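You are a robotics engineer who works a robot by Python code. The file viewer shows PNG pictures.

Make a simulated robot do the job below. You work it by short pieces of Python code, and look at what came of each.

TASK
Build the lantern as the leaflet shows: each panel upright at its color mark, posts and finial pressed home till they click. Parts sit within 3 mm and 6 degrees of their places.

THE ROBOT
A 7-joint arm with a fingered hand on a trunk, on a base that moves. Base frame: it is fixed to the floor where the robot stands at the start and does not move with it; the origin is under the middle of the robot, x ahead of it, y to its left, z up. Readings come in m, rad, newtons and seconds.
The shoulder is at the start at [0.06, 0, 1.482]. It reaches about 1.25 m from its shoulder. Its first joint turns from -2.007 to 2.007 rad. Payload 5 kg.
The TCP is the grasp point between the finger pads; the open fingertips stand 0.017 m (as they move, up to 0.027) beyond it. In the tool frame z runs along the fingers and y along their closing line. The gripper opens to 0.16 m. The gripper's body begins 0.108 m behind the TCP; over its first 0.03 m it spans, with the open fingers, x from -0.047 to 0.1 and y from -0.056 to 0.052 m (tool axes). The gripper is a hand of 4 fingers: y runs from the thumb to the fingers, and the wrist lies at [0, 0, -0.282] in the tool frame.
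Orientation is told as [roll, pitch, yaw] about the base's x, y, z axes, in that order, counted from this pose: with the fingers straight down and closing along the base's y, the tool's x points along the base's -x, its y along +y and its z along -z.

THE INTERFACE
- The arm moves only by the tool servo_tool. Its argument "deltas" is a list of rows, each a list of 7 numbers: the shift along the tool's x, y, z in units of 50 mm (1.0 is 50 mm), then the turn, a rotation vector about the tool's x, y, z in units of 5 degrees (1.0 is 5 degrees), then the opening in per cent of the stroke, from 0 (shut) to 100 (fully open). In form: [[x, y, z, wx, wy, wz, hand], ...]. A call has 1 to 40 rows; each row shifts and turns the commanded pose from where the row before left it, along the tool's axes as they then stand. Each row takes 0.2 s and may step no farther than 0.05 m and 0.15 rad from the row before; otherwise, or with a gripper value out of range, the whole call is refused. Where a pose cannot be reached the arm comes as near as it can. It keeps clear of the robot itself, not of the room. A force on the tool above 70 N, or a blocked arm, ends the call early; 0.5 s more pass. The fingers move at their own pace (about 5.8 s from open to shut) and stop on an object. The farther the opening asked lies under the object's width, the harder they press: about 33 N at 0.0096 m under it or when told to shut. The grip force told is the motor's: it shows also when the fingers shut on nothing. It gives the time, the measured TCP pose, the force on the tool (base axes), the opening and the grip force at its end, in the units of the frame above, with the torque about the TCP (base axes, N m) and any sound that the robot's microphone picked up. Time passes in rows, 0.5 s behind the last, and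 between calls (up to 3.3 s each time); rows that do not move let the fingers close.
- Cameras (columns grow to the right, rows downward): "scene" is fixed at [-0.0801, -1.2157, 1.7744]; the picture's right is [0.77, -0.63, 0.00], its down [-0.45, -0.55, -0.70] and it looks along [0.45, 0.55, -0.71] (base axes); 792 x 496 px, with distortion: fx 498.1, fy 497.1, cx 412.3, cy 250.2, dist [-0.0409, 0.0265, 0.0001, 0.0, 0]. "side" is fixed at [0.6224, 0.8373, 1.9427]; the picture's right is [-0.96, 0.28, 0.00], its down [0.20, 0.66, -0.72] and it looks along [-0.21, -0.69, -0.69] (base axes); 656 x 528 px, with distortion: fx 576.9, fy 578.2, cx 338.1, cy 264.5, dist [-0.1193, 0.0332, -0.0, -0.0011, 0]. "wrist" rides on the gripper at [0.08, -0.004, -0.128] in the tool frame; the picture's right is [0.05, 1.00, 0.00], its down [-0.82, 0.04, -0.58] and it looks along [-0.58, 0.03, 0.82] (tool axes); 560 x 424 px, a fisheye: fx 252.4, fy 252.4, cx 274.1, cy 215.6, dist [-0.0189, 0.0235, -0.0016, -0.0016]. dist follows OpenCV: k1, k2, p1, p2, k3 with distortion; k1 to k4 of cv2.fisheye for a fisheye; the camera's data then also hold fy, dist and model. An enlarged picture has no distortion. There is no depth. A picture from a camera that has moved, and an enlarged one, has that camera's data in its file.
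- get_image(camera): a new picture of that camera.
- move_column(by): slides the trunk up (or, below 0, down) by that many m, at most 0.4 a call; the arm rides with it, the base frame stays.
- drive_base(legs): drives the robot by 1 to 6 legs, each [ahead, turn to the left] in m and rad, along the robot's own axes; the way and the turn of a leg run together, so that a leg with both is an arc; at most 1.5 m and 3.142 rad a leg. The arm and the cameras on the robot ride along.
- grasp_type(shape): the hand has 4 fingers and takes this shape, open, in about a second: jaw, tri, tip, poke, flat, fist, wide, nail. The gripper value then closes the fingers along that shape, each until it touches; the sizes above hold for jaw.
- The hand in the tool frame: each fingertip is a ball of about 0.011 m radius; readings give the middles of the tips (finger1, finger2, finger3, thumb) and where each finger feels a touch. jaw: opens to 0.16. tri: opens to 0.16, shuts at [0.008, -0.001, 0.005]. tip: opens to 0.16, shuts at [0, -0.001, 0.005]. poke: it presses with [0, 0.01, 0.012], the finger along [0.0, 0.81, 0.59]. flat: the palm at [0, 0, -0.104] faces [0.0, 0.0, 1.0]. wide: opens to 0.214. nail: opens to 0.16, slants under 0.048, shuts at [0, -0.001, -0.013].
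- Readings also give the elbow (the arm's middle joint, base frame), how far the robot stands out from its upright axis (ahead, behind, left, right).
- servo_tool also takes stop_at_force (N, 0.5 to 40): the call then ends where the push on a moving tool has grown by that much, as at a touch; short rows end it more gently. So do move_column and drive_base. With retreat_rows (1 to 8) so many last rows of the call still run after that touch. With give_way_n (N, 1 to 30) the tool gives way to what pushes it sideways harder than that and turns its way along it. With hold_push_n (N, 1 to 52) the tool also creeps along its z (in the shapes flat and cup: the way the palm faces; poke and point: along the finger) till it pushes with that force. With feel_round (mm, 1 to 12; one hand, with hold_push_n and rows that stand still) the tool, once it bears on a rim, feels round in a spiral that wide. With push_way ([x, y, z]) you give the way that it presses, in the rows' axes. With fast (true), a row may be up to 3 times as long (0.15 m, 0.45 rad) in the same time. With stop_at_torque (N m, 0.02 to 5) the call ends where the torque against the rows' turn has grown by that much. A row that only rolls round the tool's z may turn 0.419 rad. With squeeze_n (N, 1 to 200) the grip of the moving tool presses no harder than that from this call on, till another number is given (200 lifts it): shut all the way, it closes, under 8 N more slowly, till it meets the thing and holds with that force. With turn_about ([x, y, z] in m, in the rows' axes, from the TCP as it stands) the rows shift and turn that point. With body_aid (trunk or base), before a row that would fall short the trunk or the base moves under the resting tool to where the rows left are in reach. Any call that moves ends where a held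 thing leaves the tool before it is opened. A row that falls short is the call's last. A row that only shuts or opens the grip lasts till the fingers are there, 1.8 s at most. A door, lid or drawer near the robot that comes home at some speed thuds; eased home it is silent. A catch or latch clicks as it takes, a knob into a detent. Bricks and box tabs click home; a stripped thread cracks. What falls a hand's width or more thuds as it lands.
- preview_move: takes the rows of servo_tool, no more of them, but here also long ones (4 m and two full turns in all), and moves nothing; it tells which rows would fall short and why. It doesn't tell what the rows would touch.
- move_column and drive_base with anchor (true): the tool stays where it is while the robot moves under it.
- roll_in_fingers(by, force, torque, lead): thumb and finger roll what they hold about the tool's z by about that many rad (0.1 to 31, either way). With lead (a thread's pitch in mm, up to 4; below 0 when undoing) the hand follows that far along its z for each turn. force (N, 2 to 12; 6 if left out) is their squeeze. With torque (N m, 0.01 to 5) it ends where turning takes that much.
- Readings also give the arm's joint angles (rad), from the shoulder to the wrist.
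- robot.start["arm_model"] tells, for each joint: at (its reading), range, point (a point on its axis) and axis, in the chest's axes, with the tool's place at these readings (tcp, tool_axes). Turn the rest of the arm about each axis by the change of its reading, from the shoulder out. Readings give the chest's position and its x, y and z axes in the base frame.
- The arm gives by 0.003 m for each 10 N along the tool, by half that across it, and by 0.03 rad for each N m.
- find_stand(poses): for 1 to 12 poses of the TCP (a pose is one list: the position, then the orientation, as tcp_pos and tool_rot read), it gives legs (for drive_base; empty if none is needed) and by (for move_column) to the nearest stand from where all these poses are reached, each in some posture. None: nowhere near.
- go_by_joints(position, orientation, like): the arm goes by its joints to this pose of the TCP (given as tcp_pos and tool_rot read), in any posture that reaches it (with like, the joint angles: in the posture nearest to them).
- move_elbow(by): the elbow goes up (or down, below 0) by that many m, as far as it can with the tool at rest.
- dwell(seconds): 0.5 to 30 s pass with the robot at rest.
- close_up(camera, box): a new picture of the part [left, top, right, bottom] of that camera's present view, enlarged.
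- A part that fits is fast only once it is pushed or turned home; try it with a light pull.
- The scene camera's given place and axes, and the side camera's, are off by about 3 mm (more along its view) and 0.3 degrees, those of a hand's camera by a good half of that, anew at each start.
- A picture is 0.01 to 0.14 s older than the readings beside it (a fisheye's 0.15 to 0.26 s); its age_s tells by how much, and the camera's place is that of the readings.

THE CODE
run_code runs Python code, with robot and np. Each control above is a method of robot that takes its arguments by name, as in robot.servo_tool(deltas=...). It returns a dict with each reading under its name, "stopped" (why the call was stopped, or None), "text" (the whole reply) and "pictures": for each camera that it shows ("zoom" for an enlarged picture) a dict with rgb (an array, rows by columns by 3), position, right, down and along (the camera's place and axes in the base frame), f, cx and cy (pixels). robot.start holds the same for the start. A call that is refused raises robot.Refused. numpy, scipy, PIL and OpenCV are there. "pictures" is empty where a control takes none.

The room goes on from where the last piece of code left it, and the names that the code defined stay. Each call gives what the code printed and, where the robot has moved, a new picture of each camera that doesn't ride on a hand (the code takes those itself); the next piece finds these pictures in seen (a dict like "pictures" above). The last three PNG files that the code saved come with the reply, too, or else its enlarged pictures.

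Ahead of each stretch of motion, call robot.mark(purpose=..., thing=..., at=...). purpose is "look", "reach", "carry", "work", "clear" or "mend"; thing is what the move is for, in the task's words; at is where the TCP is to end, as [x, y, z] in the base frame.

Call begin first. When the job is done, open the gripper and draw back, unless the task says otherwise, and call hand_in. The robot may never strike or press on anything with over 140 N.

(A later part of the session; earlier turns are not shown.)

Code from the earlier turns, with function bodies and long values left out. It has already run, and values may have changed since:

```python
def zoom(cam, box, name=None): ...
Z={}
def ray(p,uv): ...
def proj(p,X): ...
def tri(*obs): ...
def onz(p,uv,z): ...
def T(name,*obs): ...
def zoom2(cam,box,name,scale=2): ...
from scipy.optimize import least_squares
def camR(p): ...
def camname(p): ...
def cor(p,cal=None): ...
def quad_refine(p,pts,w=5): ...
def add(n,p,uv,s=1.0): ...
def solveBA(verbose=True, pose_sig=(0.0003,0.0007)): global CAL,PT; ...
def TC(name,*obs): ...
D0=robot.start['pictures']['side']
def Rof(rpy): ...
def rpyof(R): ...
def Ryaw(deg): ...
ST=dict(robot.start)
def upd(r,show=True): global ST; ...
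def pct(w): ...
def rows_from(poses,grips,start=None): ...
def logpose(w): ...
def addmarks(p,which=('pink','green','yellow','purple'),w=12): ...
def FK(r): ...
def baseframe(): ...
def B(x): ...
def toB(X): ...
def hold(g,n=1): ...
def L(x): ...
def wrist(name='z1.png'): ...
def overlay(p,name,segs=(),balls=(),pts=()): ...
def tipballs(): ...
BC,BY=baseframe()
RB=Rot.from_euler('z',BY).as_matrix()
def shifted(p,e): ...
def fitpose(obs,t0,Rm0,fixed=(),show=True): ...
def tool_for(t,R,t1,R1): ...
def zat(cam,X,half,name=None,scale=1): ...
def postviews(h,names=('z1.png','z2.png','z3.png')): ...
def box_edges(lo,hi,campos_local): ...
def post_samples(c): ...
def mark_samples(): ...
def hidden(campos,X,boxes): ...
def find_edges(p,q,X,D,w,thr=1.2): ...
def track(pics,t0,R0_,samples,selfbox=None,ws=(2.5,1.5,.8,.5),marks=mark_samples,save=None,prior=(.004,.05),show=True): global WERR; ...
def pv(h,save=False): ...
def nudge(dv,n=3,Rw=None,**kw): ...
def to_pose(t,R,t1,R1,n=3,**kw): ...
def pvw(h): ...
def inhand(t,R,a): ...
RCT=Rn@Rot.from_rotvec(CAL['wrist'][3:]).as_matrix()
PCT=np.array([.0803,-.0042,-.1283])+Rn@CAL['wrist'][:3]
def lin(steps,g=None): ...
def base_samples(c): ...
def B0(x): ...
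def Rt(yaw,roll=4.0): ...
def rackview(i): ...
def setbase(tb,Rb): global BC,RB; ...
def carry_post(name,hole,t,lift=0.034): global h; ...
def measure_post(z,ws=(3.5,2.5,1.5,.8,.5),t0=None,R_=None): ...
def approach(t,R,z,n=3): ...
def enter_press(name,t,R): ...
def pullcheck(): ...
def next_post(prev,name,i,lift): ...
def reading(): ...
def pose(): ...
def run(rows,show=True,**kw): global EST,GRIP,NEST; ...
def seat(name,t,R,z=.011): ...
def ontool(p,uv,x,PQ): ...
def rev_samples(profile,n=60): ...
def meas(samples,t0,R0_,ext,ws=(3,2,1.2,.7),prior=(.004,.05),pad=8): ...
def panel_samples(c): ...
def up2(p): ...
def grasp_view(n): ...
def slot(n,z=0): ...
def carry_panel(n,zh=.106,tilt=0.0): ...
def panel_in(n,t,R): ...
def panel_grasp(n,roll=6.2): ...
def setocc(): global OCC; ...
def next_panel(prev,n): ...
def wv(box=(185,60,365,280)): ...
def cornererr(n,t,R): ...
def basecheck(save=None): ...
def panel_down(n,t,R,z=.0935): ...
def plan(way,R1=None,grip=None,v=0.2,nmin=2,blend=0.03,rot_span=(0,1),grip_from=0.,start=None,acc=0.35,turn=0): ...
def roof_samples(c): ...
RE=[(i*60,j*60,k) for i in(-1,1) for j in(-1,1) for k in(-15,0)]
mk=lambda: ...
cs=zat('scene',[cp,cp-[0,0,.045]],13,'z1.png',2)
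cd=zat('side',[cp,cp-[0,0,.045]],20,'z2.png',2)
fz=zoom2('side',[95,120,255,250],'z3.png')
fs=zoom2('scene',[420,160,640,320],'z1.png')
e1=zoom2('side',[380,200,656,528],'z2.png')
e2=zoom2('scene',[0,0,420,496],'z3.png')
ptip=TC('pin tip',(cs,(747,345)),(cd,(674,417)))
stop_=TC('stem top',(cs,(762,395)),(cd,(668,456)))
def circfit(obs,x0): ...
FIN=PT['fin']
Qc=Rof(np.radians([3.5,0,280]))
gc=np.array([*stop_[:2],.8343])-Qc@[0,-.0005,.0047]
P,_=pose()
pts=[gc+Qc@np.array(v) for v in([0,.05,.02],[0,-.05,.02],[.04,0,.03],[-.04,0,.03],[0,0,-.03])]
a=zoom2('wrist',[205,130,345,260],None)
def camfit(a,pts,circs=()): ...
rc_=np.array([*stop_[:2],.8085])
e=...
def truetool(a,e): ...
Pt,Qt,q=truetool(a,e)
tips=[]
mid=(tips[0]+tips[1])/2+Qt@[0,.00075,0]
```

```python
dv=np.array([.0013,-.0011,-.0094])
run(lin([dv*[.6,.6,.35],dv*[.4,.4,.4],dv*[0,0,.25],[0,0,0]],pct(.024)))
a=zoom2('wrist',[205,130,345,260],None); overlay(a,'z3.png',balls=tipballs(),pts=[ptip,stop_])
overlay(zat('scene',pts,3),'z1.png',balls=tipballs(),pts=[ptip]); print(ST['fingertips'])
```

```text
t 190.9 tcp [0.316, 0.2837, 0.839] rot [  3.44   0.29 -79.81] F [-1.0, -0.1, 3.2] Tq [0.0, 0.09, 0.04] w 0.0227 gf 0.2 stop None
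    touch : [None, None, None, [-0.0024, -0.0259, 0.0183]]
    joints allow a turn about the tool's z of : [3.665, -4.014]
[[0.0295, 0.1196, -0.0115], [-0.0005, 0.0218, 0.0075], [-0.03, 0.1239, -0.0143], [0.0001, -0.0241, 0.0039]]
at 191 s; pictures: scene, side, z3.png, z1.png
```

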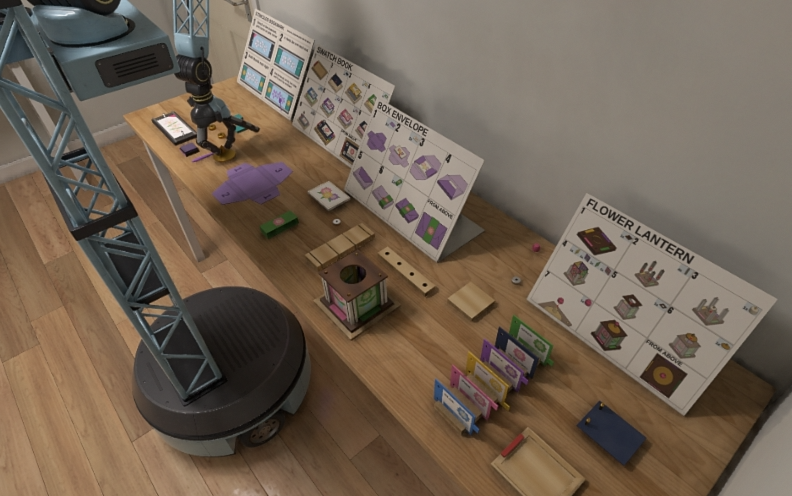

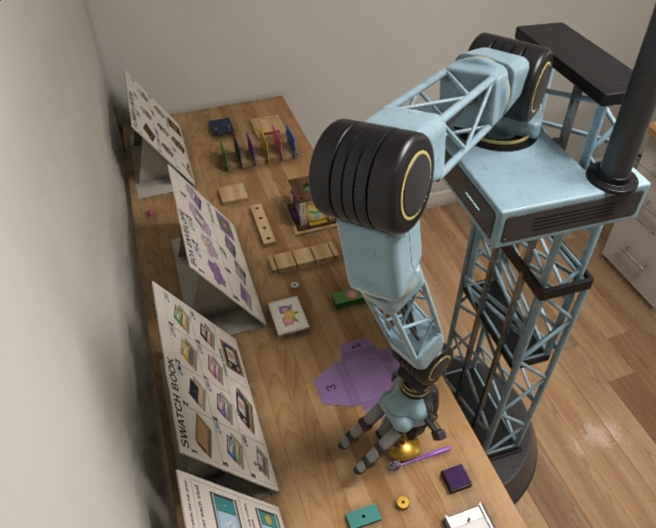

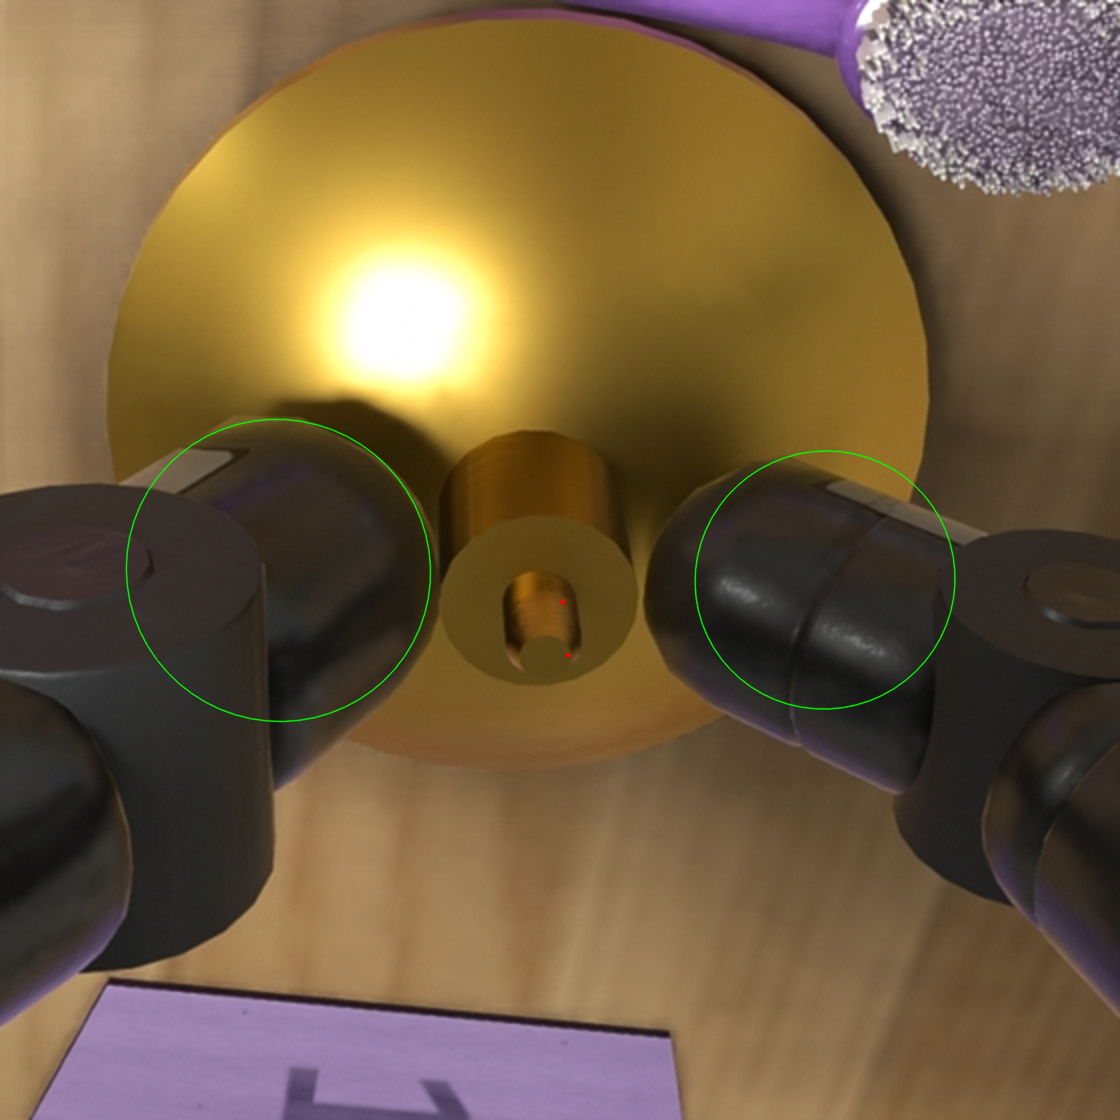

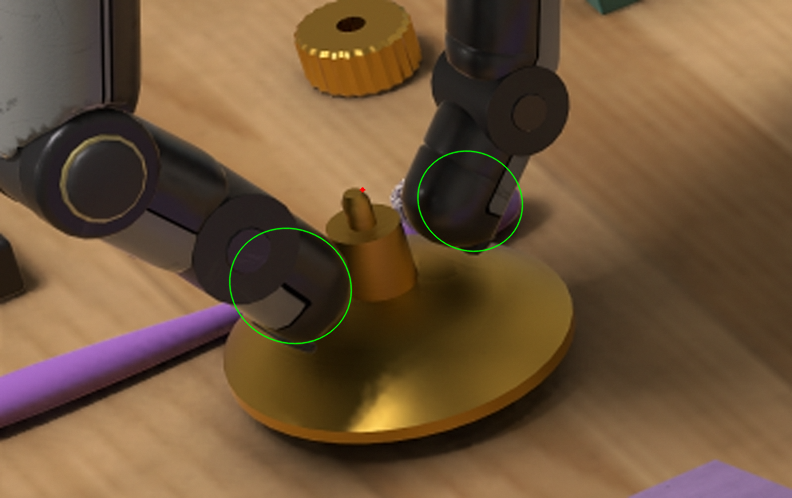

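```python
run(lin([[0,0,.0015]])+hold(0,1),squeeze_n=14); print(ST['fingertips'])
def cap_samples(c):
    S=[]; ca=np.arctan2(c[1],c[0])
    for an in np.linspace(0,2*np.pi,70,endpoint=False):
        near=np.cos(an-ca)>0.05
        if np.cos(an-ca)<-.75 and c[2]<np.hypot(c[0],c[1]): continue
        S.append(([37.9*np.cos(an),37.9*np.sin(an),0 if near else 2.5],[-np.sin(an),np.cos(an),0]))
    for an in np.linspace(0,2*np.pi,20,endpoint=False): S.append(([8*np.cos(an),8*np.sin(an),31.5],[-np.sin(an),np.cos(an),0]))
    return np.array([s[0] for s in S])/1000,np.array([s[1] for s in S],float)
KE=[(i*40,j*40,k) for i in(-1,1) for j in(-1,1) for k in(-6,35)]
a=wv((205,130,345,260))
t,R=meas(cap_samples,np.array([stop_[0]-.0015,stop_[1],.806]),RB,KE,ws=(2.5,1.5,1,.6),pad=2)
```

```text
t 192.8 tcp [0.3161, 0.2841, 0.8392] rot [  3.44   0.29 -79.81] F [0.5, -0.6, 2.8] Tq [-0.03, 0.06, 0.02] w 0.0112 gf 13.7 stop None
    touch : [None, [0.0001, 0.0119, 0.0079], None, [-0.0012, -0.0091, 0.0092]]
    joints allow a turn about the tool's z of : [3.665, -4.014]
[[0.0298, 0.1139, -0.0066], [0.0005, 0.0191, 0.0056], [-0.0295, 0.113, -0.0059], [0.0005, -0.0155, 0.0041]]
[('scene', 'part', 30, 45), ('side', 'part', 12, 34)]
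pos in base mm [ 54.17 815.37 -11.21] rot deg [-0.03  2.29  0.6 ] cam err [0. 0. 0. 0. 0. 0.]
at 193 s; pictures: scene, side, z3.png, z1.png, z2.png
```

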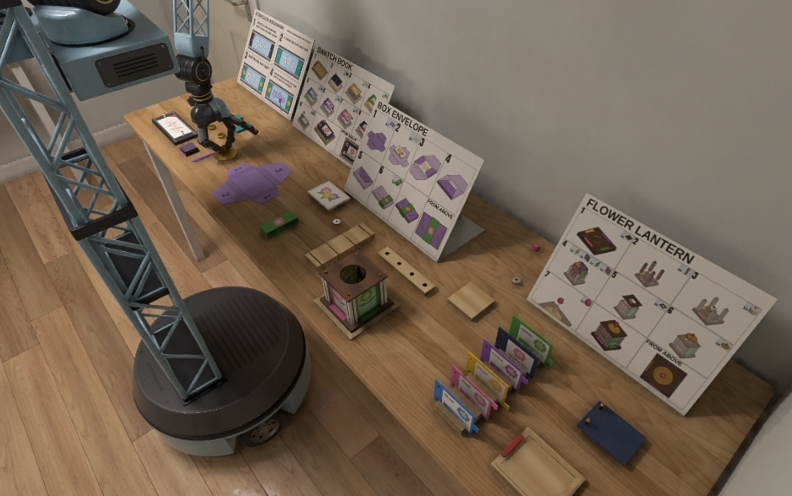

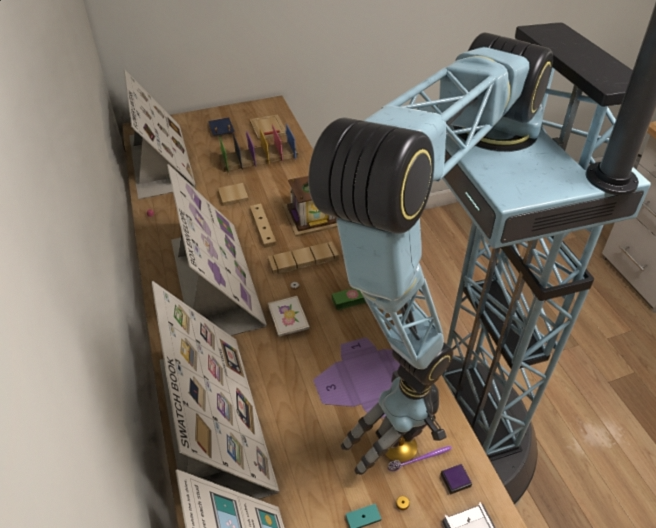

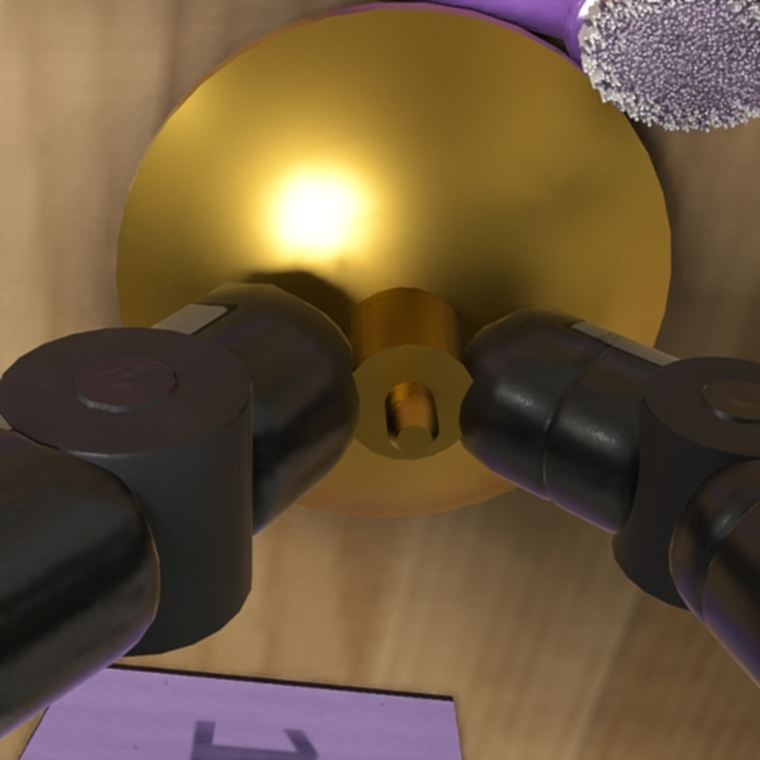

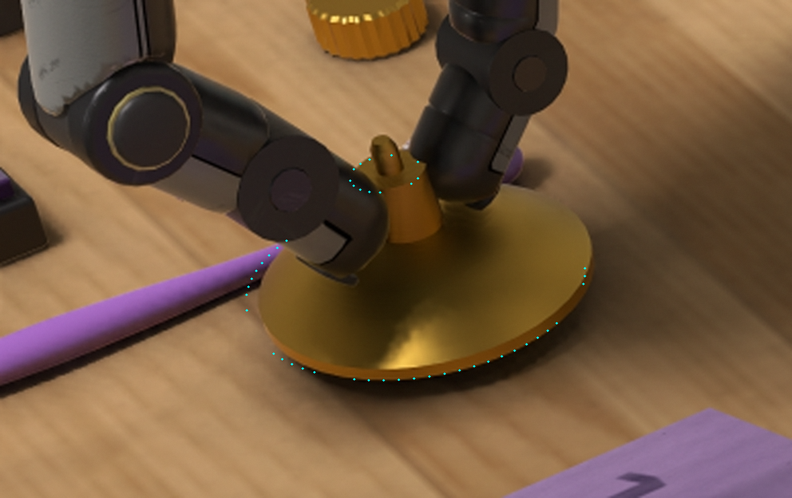

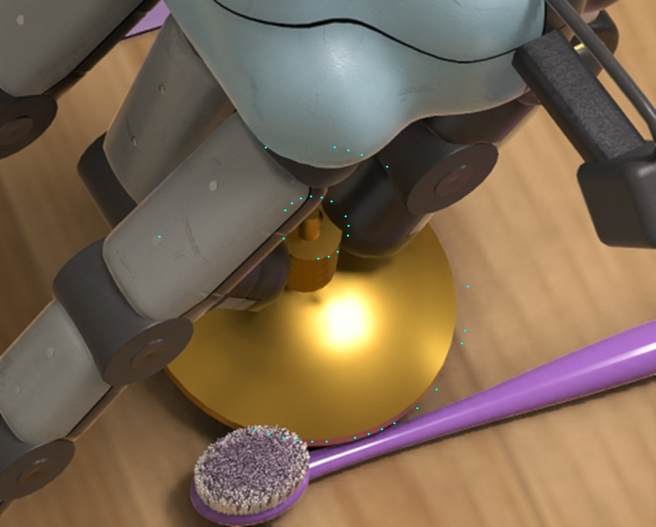

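```python
t,R=meas(cap_samples,np.array([stop_[0]+.002,stop_[1]+.0003,.806]),RB,KE,ws=(2,1.2,.6),pad=2); P0,Q0=reading(); print(t-P0)
robot.mark(purpose='carry',thing='gold cap',at=L(BC+[0,0,.0953+.033]))
P,_=pose()
run(plan([P+[0,0,.035]],v=.08)+hold(0,1)); print(ST['fingertips'])
a=wv((205,130,345,260))
t,R=meas(cap_samples,t+reading()[0]-P0,RB,KE,ws=(3,2,1.2,.6),pad=2)
```

```text
[('scene', 'part', 48, 67), ('side', 'part', 17, 50)]
pos in base mm [ 57.23 815.87 -10.99] rot deg [ 0.8  -1.04 -0.83] cam err [0. 0. 0. 0. 0. 0.]
[ 0.0039  0.0018 -0.0336]
t 194.0 tcp [0.3176, 0.2833, 0.8738] rot [  3.38   0.29 -79.98] F [-0.8, 0.0, 0.2] Tq [0.02, 0.0, 0.0] w 0.0112 gf 14.2 stop None
    touch : [None, [-0.0004, 0.0121, 0.0081], None, [0.0, -0.0076, 0.007]]
    joints allow a turn about the tool's z of : [4.014, -4.189]
[[0.0298, 0.094, 0.0042], [0.0005, 0.0191, 0.0056], [-0.0303, 0.094, 0.0047], [0.0005, -0.0155, 0.0041]]
[('scene', 'part', 45, 68), ('side', 'part', 29, 56)]
pos in base mm [ 57.68 814.63  22.15] rot deg [ 0.89 -0.85 -0.16] cam err [0. 0. 0. 0. 0. 0.]
at 194 s; pictures: scene, side, z3.png, z1.png, z2.png
```

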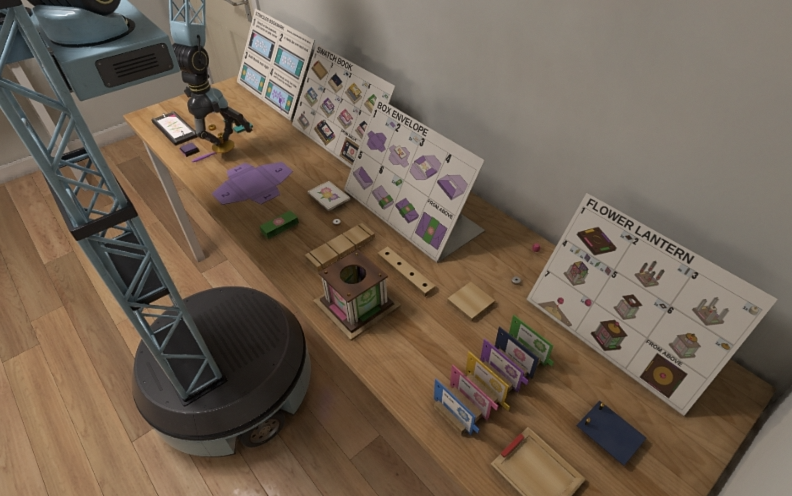

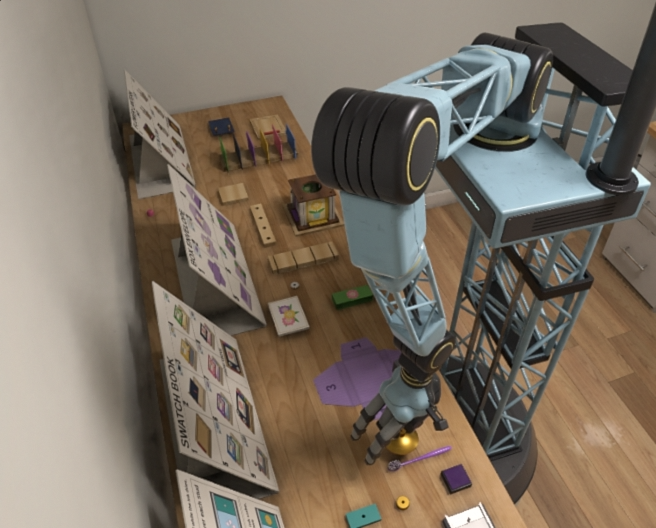

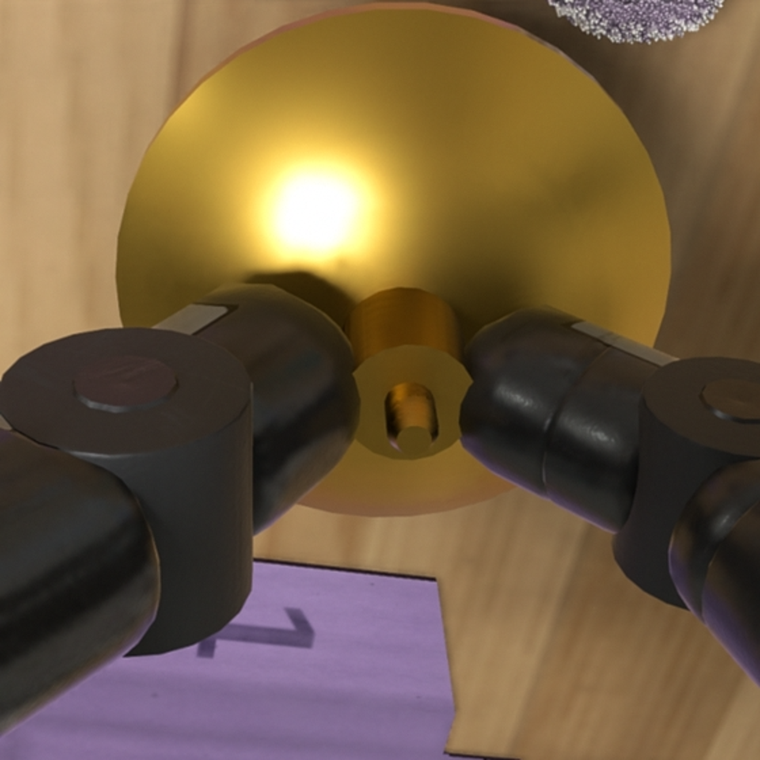

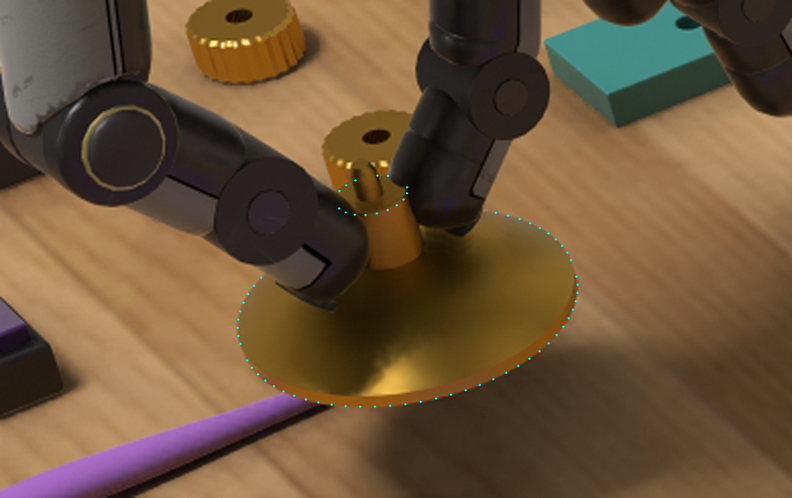

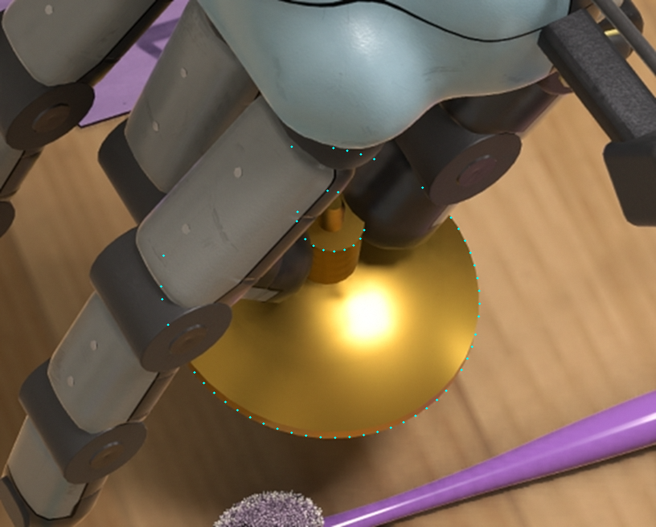

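```python
t1=BC+[0,0,.0953+.016]; P,Q=pose(); P1=P+(t1-t)
rows=plan([[.345,.15,.95],[.37,-.12,.985],[P1[0],P1[1],P1[2]+.026],P1],v=.22,blend=.12)
pv_=robot.preview_move(deltas=rows)['text']; print(len(rows),pv_)
if pv_.startswith('every'):
    run(rows+hold(0,2))
    a=wv((185,100,365,280))
    ROOF=meas(roof_samples,BC+[0,0,.0953],RB,RE,ws=(2,1.2,.6),pad=6)
    t,R=meas(cap_samples,t1,R,KE,ws=(4,3,2,1.2,.6),pad=6)
```

```text
30 every row is in reach
fingertips at the last pose, as now bent (base frame): [[0.382, -0.487, 0.965], [0.314, -0.53, 0.958], [0.393, -0.547, 0.965], [0.28, -0.536, 0.958]]
t 200.6 tcp [0.2952, -0.5348, 0.9618] rot [  3.61   0.   -80.39] F [-0.1, -0.3, -0.7] Tq [-0.01, 0.01, 0.02] w 0.0111 gf 14.0 stop None
    mean force : [0.26, 0.09, -0.7]
    touch : [None, [0.0004, 0.012, 0.0078], None, [0.0003, -0.0074, 0.0072]]
    joints allow a turn about the tool's z of : [2.269, -4.363]
[('scene', 'part', 72, 101), ('side', 'part', 75, 104)]
pos in base mm [ 0.16  0.43 95.29] rot deg [-0.28  0.02 -0.13] cam err [0. 0. 0. 0. 0. 0.]
[('scene', 'part', 51, 74), ('side', 'part', 42, 67)]
pos in base mm [  0.24  -1.44 113.48] rot deg [-1.   -0.36  3.9 ] cam err [0. 0. 0. 0. 0. 0.]
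at 201 s; pictures: scene, side, z3.png, z1.png, z2.png
```

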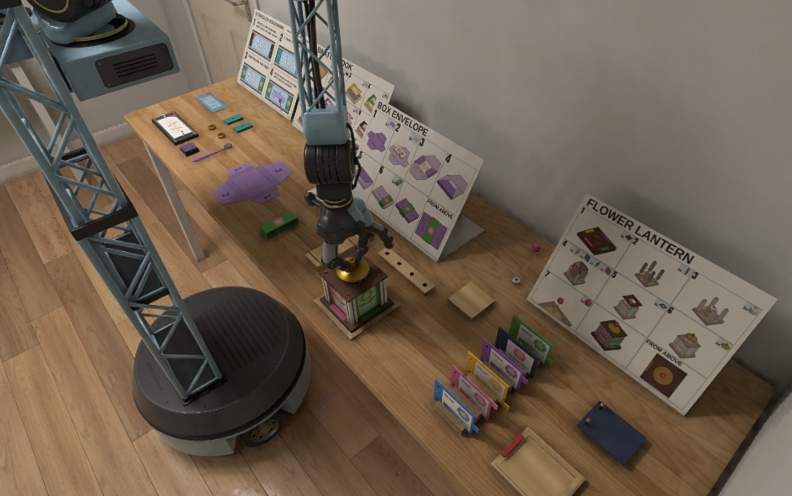

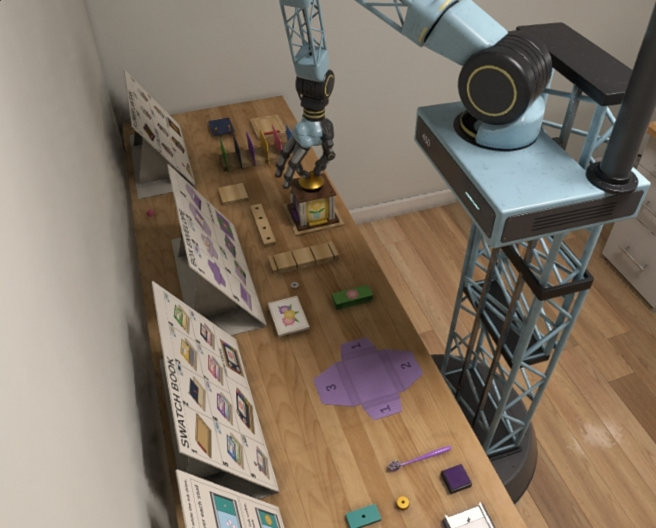

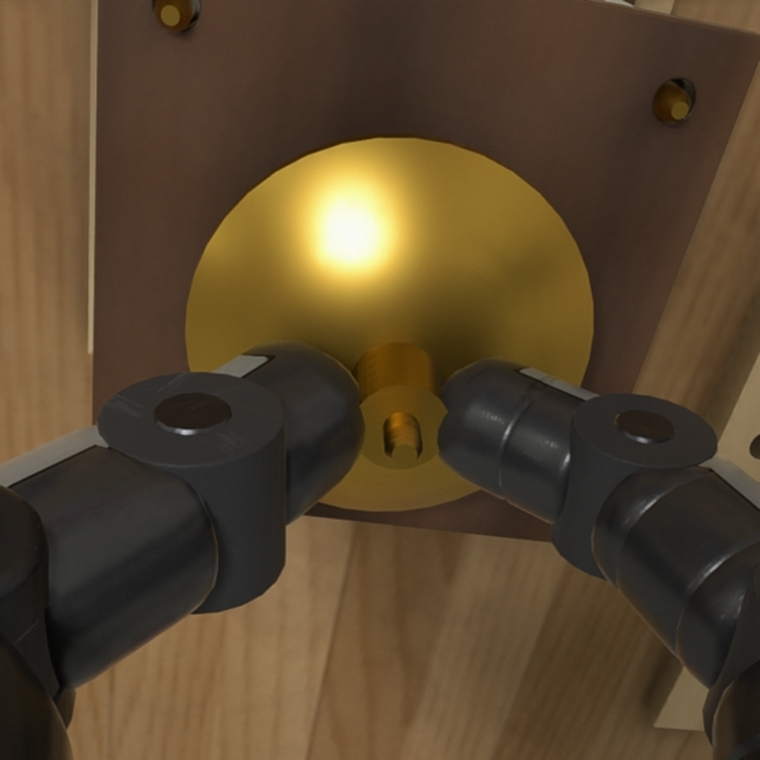

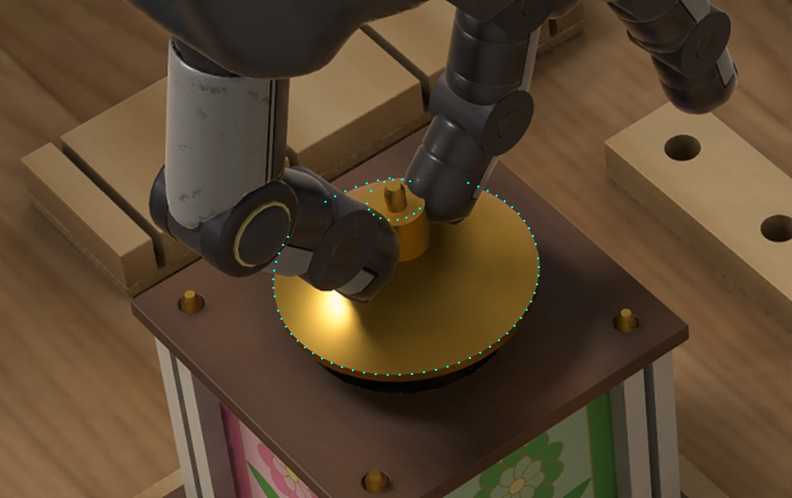

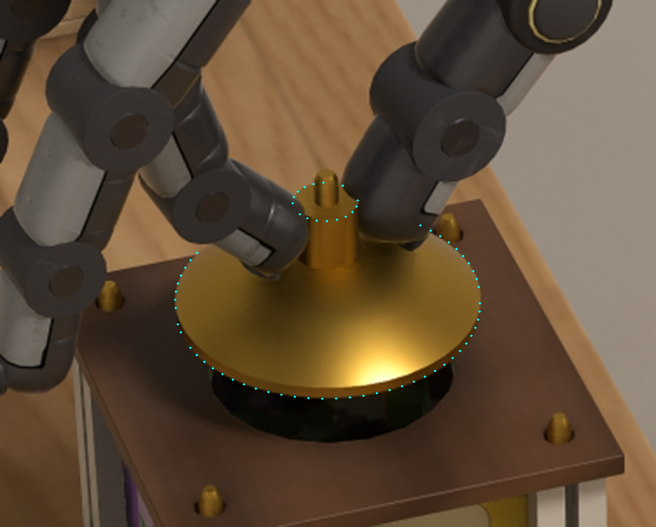

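```python
c=ROOF[0]; dv=c+[0,0,.0085]-t
run(lin([dv*[.6,.6,.3],dv*[.3,.3,.45],dv*[0,0,.25],[0,0,0],[0,0,0]]))
t,R=meas(cap_samples,c+[0,0,.0085],RB,KE,ws=(2.5,1.2,.6),pad=6)
if np.abs((c-t)[:2]).max()<.0012:
    z=t[2]-c[2]
    r=run(lin([[*((c-t)[:2]*.6),-.001]]+[[0,0,-(z+.0002)/5]]*5+[[0,0,0]]*2),stop_at_force=4)
    t,R=meas(cap_samples,c+[0,0,max(0,reading()[0][2]-.0325-c[2])],RB,KE,ws=(3,2,1.2,.6),pad=6)
```

```text
t 201.6 tcp [0.2953, -0.532, 0.9526] rot [  3.67   0.06 -79.7 ] F [-0.4, -0.3, 0.8] Tq [-0.03, -0.01, -0.01] w 0.0111 gf 14.0 stop None
    mean force : [-0.29, -0.11, -0.19]
    touch : [None, [0.0005, 0.0121, 0.0077], None, [0.0006, -0.0077, 0.0071]]
    joints allow a turn about the tool's z of : [2.269, -4.363]
[('scene', 'part', 60, 72), ('side', 'part', 42, 62)]
pos in base mm [  0.26   0.58 104.09] rot deg [-1.14 -0.31 -3.02] cam err [0. 0. 0. 0. 0. 0.]
t 203.4 tcp [0.2939, -0.5325, 0.9475] rot [  3.5   -0.06 -79.87] F [0.6, -0.5, 0.5] Tq [-0.01, 0.07, -0.01] w 0.0116 gf 14.1 stop stopped in row 6: the force on the tool changed by as much as was asked; the commanded pose now lies on the row's line, as far along as the tool got
    touch : [None, [-0.0002, 0.0118, 0.0065], None, [-0.0002, -0.0082, 0.0082]]
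    joints allow a turn about the tool's z of : [2.269, -4.363]
    stopped in row 6 : the force on the tool changed by as much as was asked; the commanded pose now lies on the row's line, as far along as the tool got
[('scene', 'part', 30, 51), ('side', 'part', 52, 61)]
pos in base mm [ 0.35  1.07 98.41] rot deg [ 1.79 -1.12 -1.69] cam err [0. 0. 0. 0. 0. 0.]
at 203 s; pictures: scene, side, z1.png, z2.png
```

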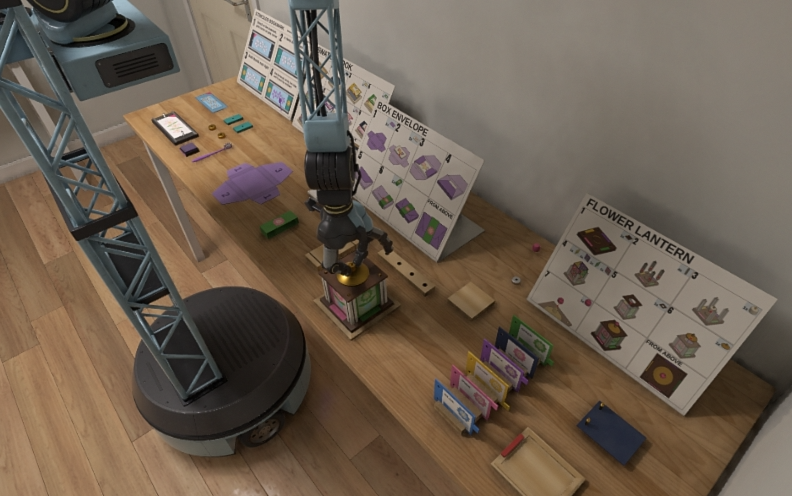

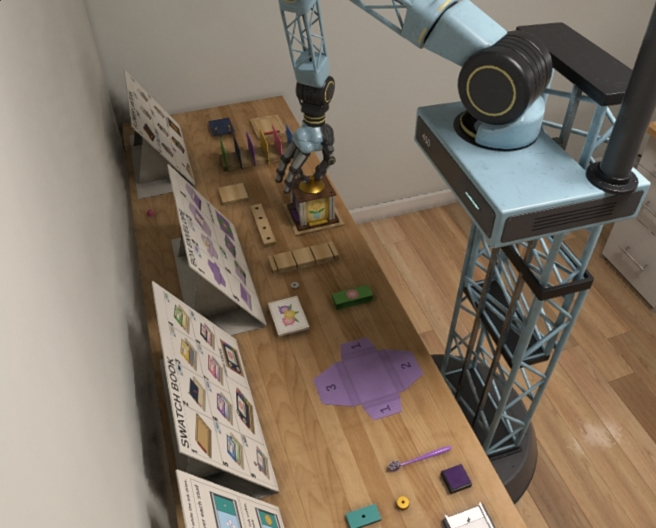

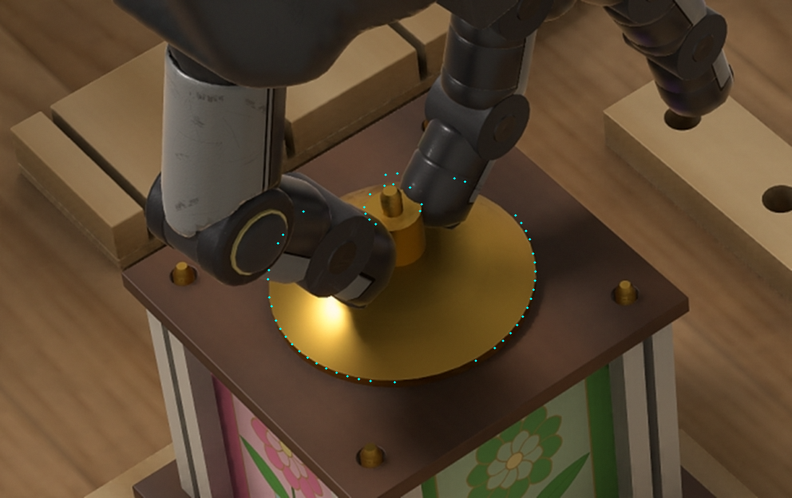

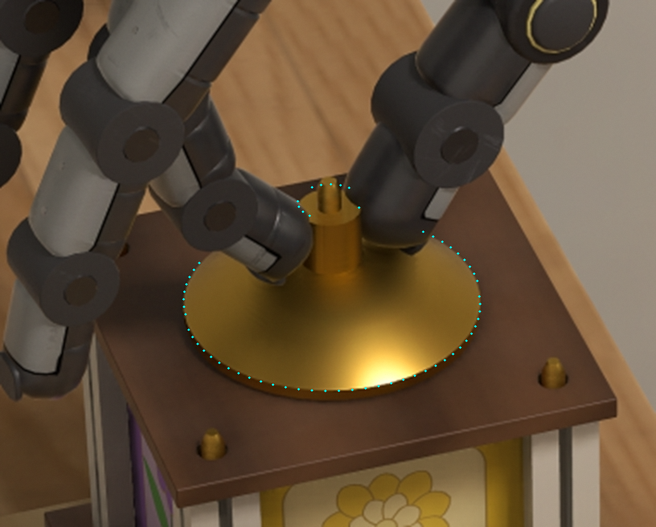

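```python
pp=[c+[0,0,.04],c+[.04,.04,0],c+[-.04,-.04,0],c+[.04,-.04,0],c+[-.04,.04,0]]
s=zat('scene',pp,0,'z1.png',2); d=zat('side',pp,0,'z2.png',2); a=zoom2('wrist',[185,90,365,270],'z3.png')
print(proj(cor(s),c+[0,0,.0392]),proj(cor(d),c+[0,0,.0392]))
```

```text
[[751.8986 179.4159]] [[638.9951 232.0077]]
at 203 s; pictures: z1.png, z2.png, z3.png
```

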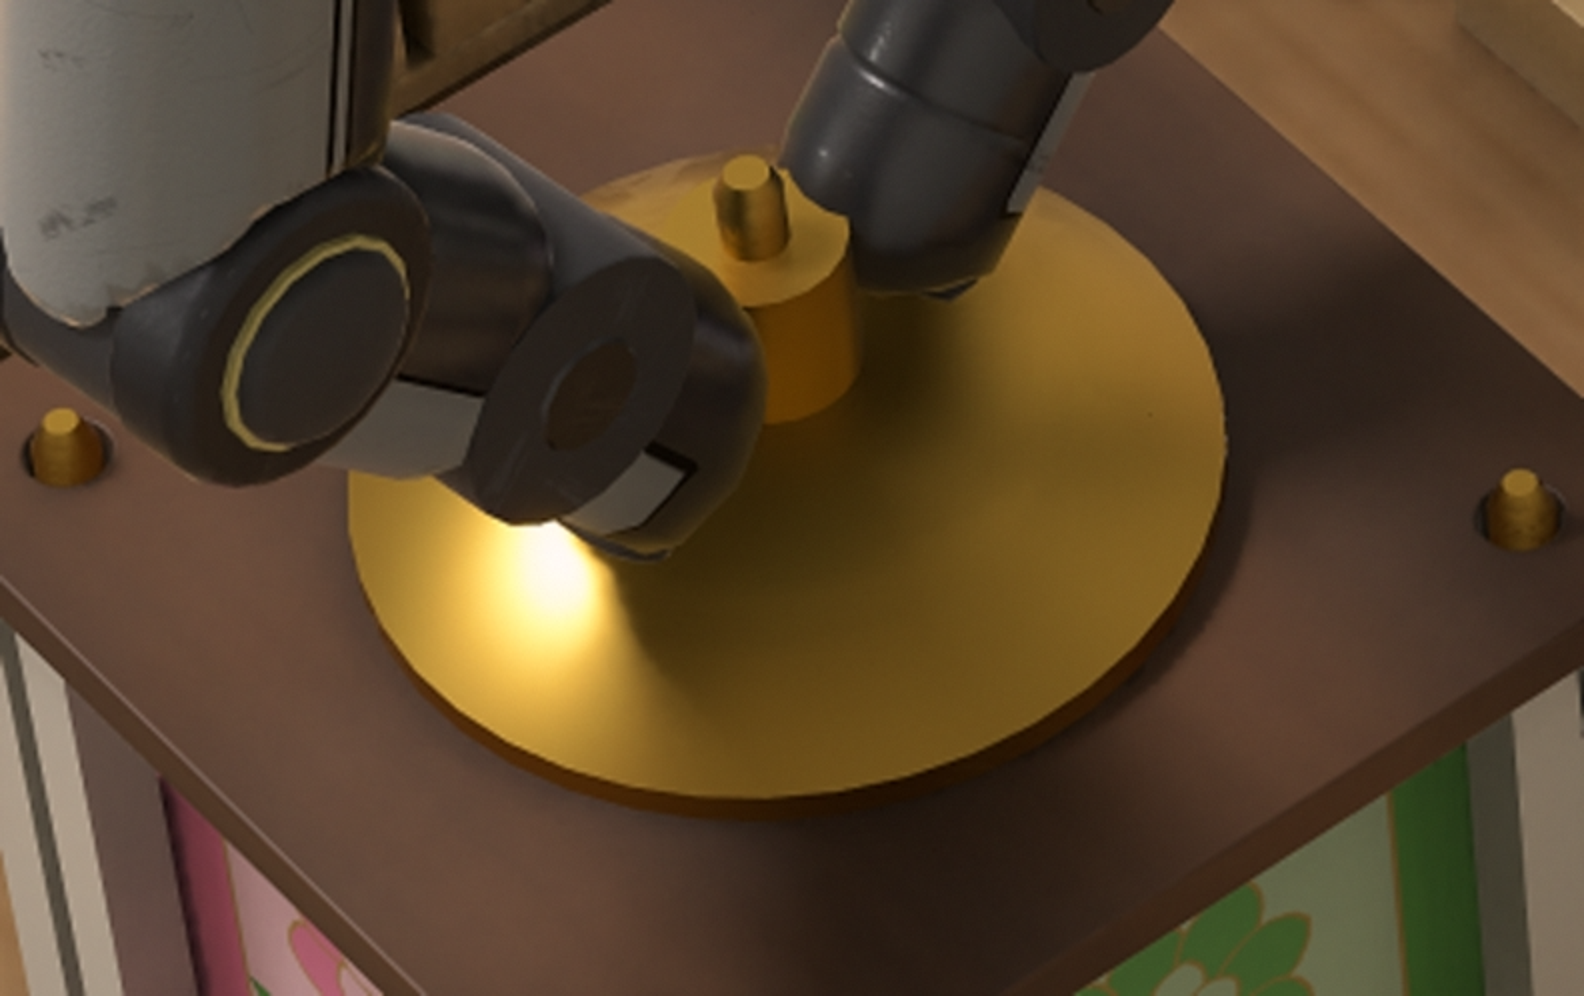

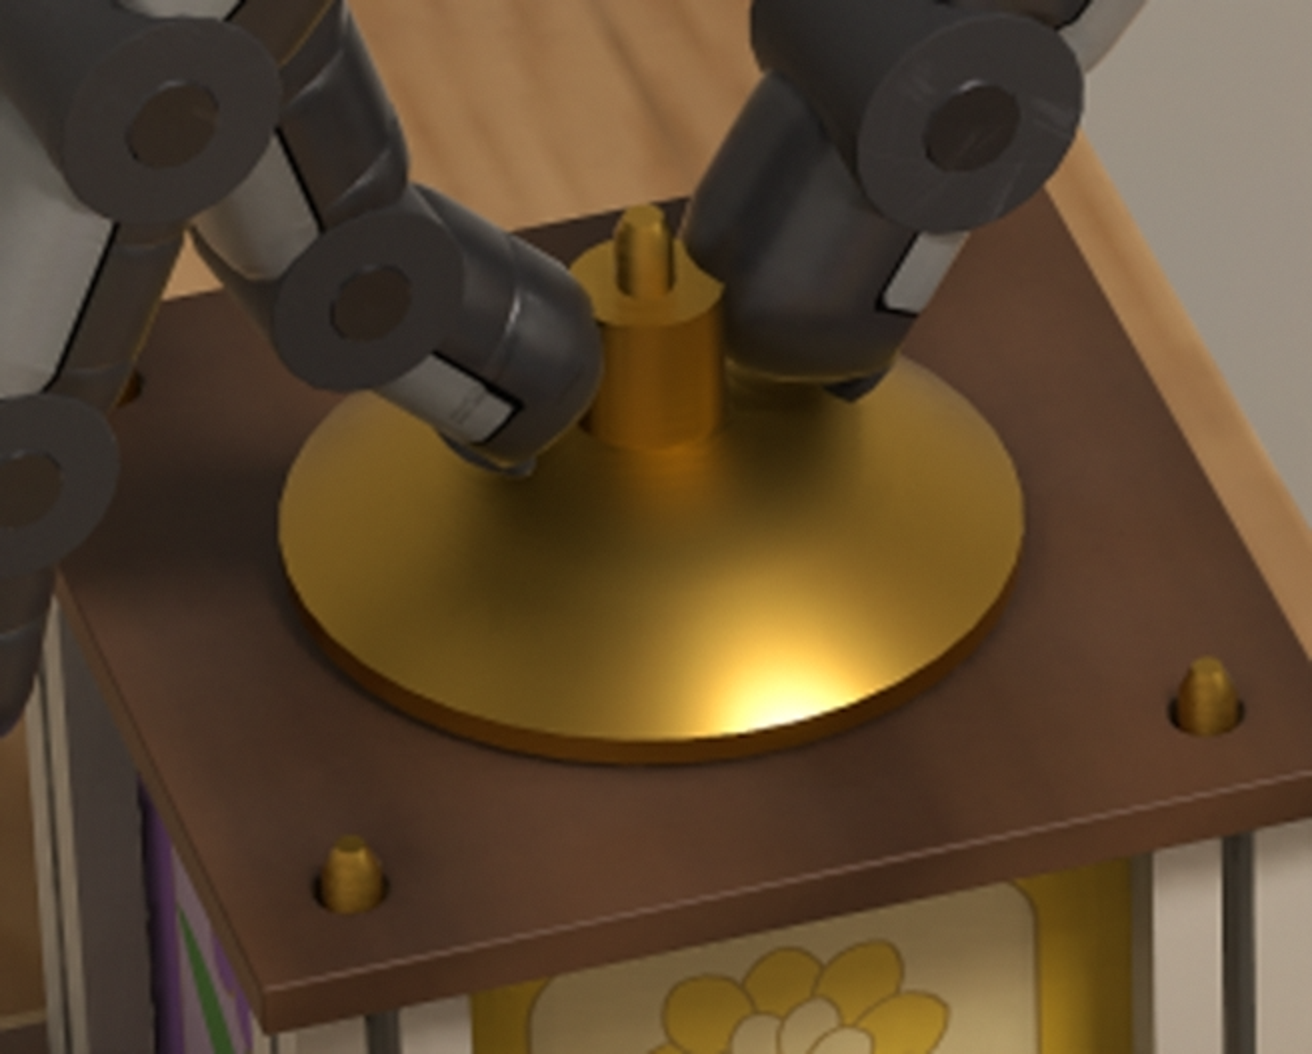

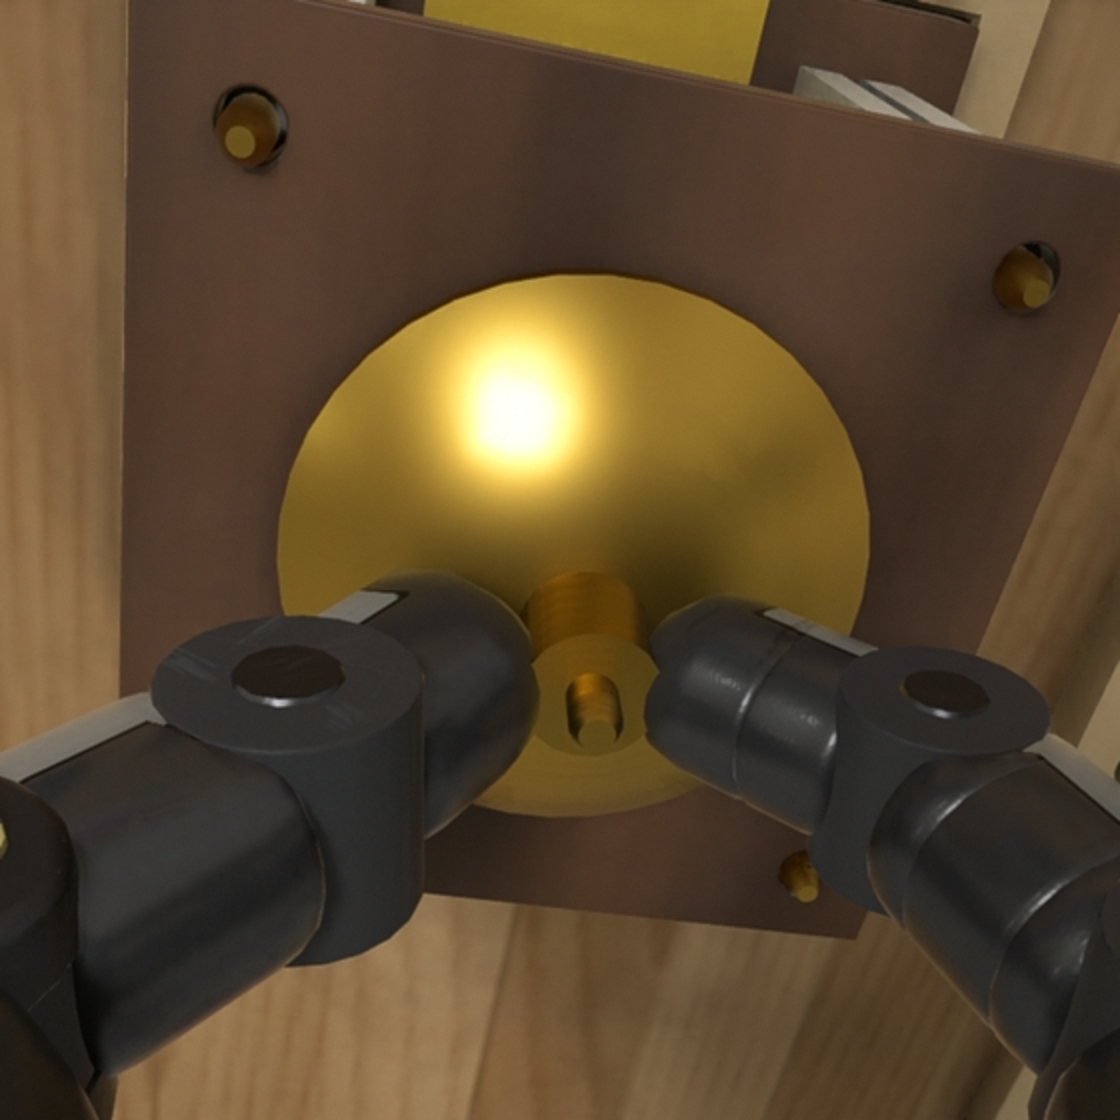

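```python
print(toB(TC('pin',(s,(745,173)),(d,(643,218))))*1000, 'roof',toB(c)*1000)
x=circfit([(s,(349,500)),(s,(470,710)),(s,(740,798)),(s,(1050,695)),(s,(1226,440)),(d,(279,520)),(d,(400,687)),(d,(650,740)),(d,(900,680)),(d,(1024,515))],[*c[:2],c[2]+.003,.038]); print(toB(x[:3])*1000)
print(ST['joint angles'],ST['chest position'])
# finial profile
Z['s_fin']=zat('scene',[FIN],12,'z1.png',2); Z['d_fin']=zat('side',[FIN],10,'z2.png',2)
```

```text
pin [ 0.2981 -0.5314  0.9529] res mm [ 0.1 -0.   0. ]
[ -0.4498   0.2386 135.9123] roof [ 0.1646  0.4305 95.2917]
[ 0.2985 -0.5311  0.9164  0.0379] [-0.32 -0.09  0.88 -0.98  0.23  0.19  0.03 -0.1   0.09  0.08]
[-0.0371  0.559  99.4235]
[0.899, 1.129, -0.337, 1.895, -1.871, -0.38, 0.674] [-0.0003, -0.0002, 1.4803]
at 203 s; pictures: z1.png, z2.png
```

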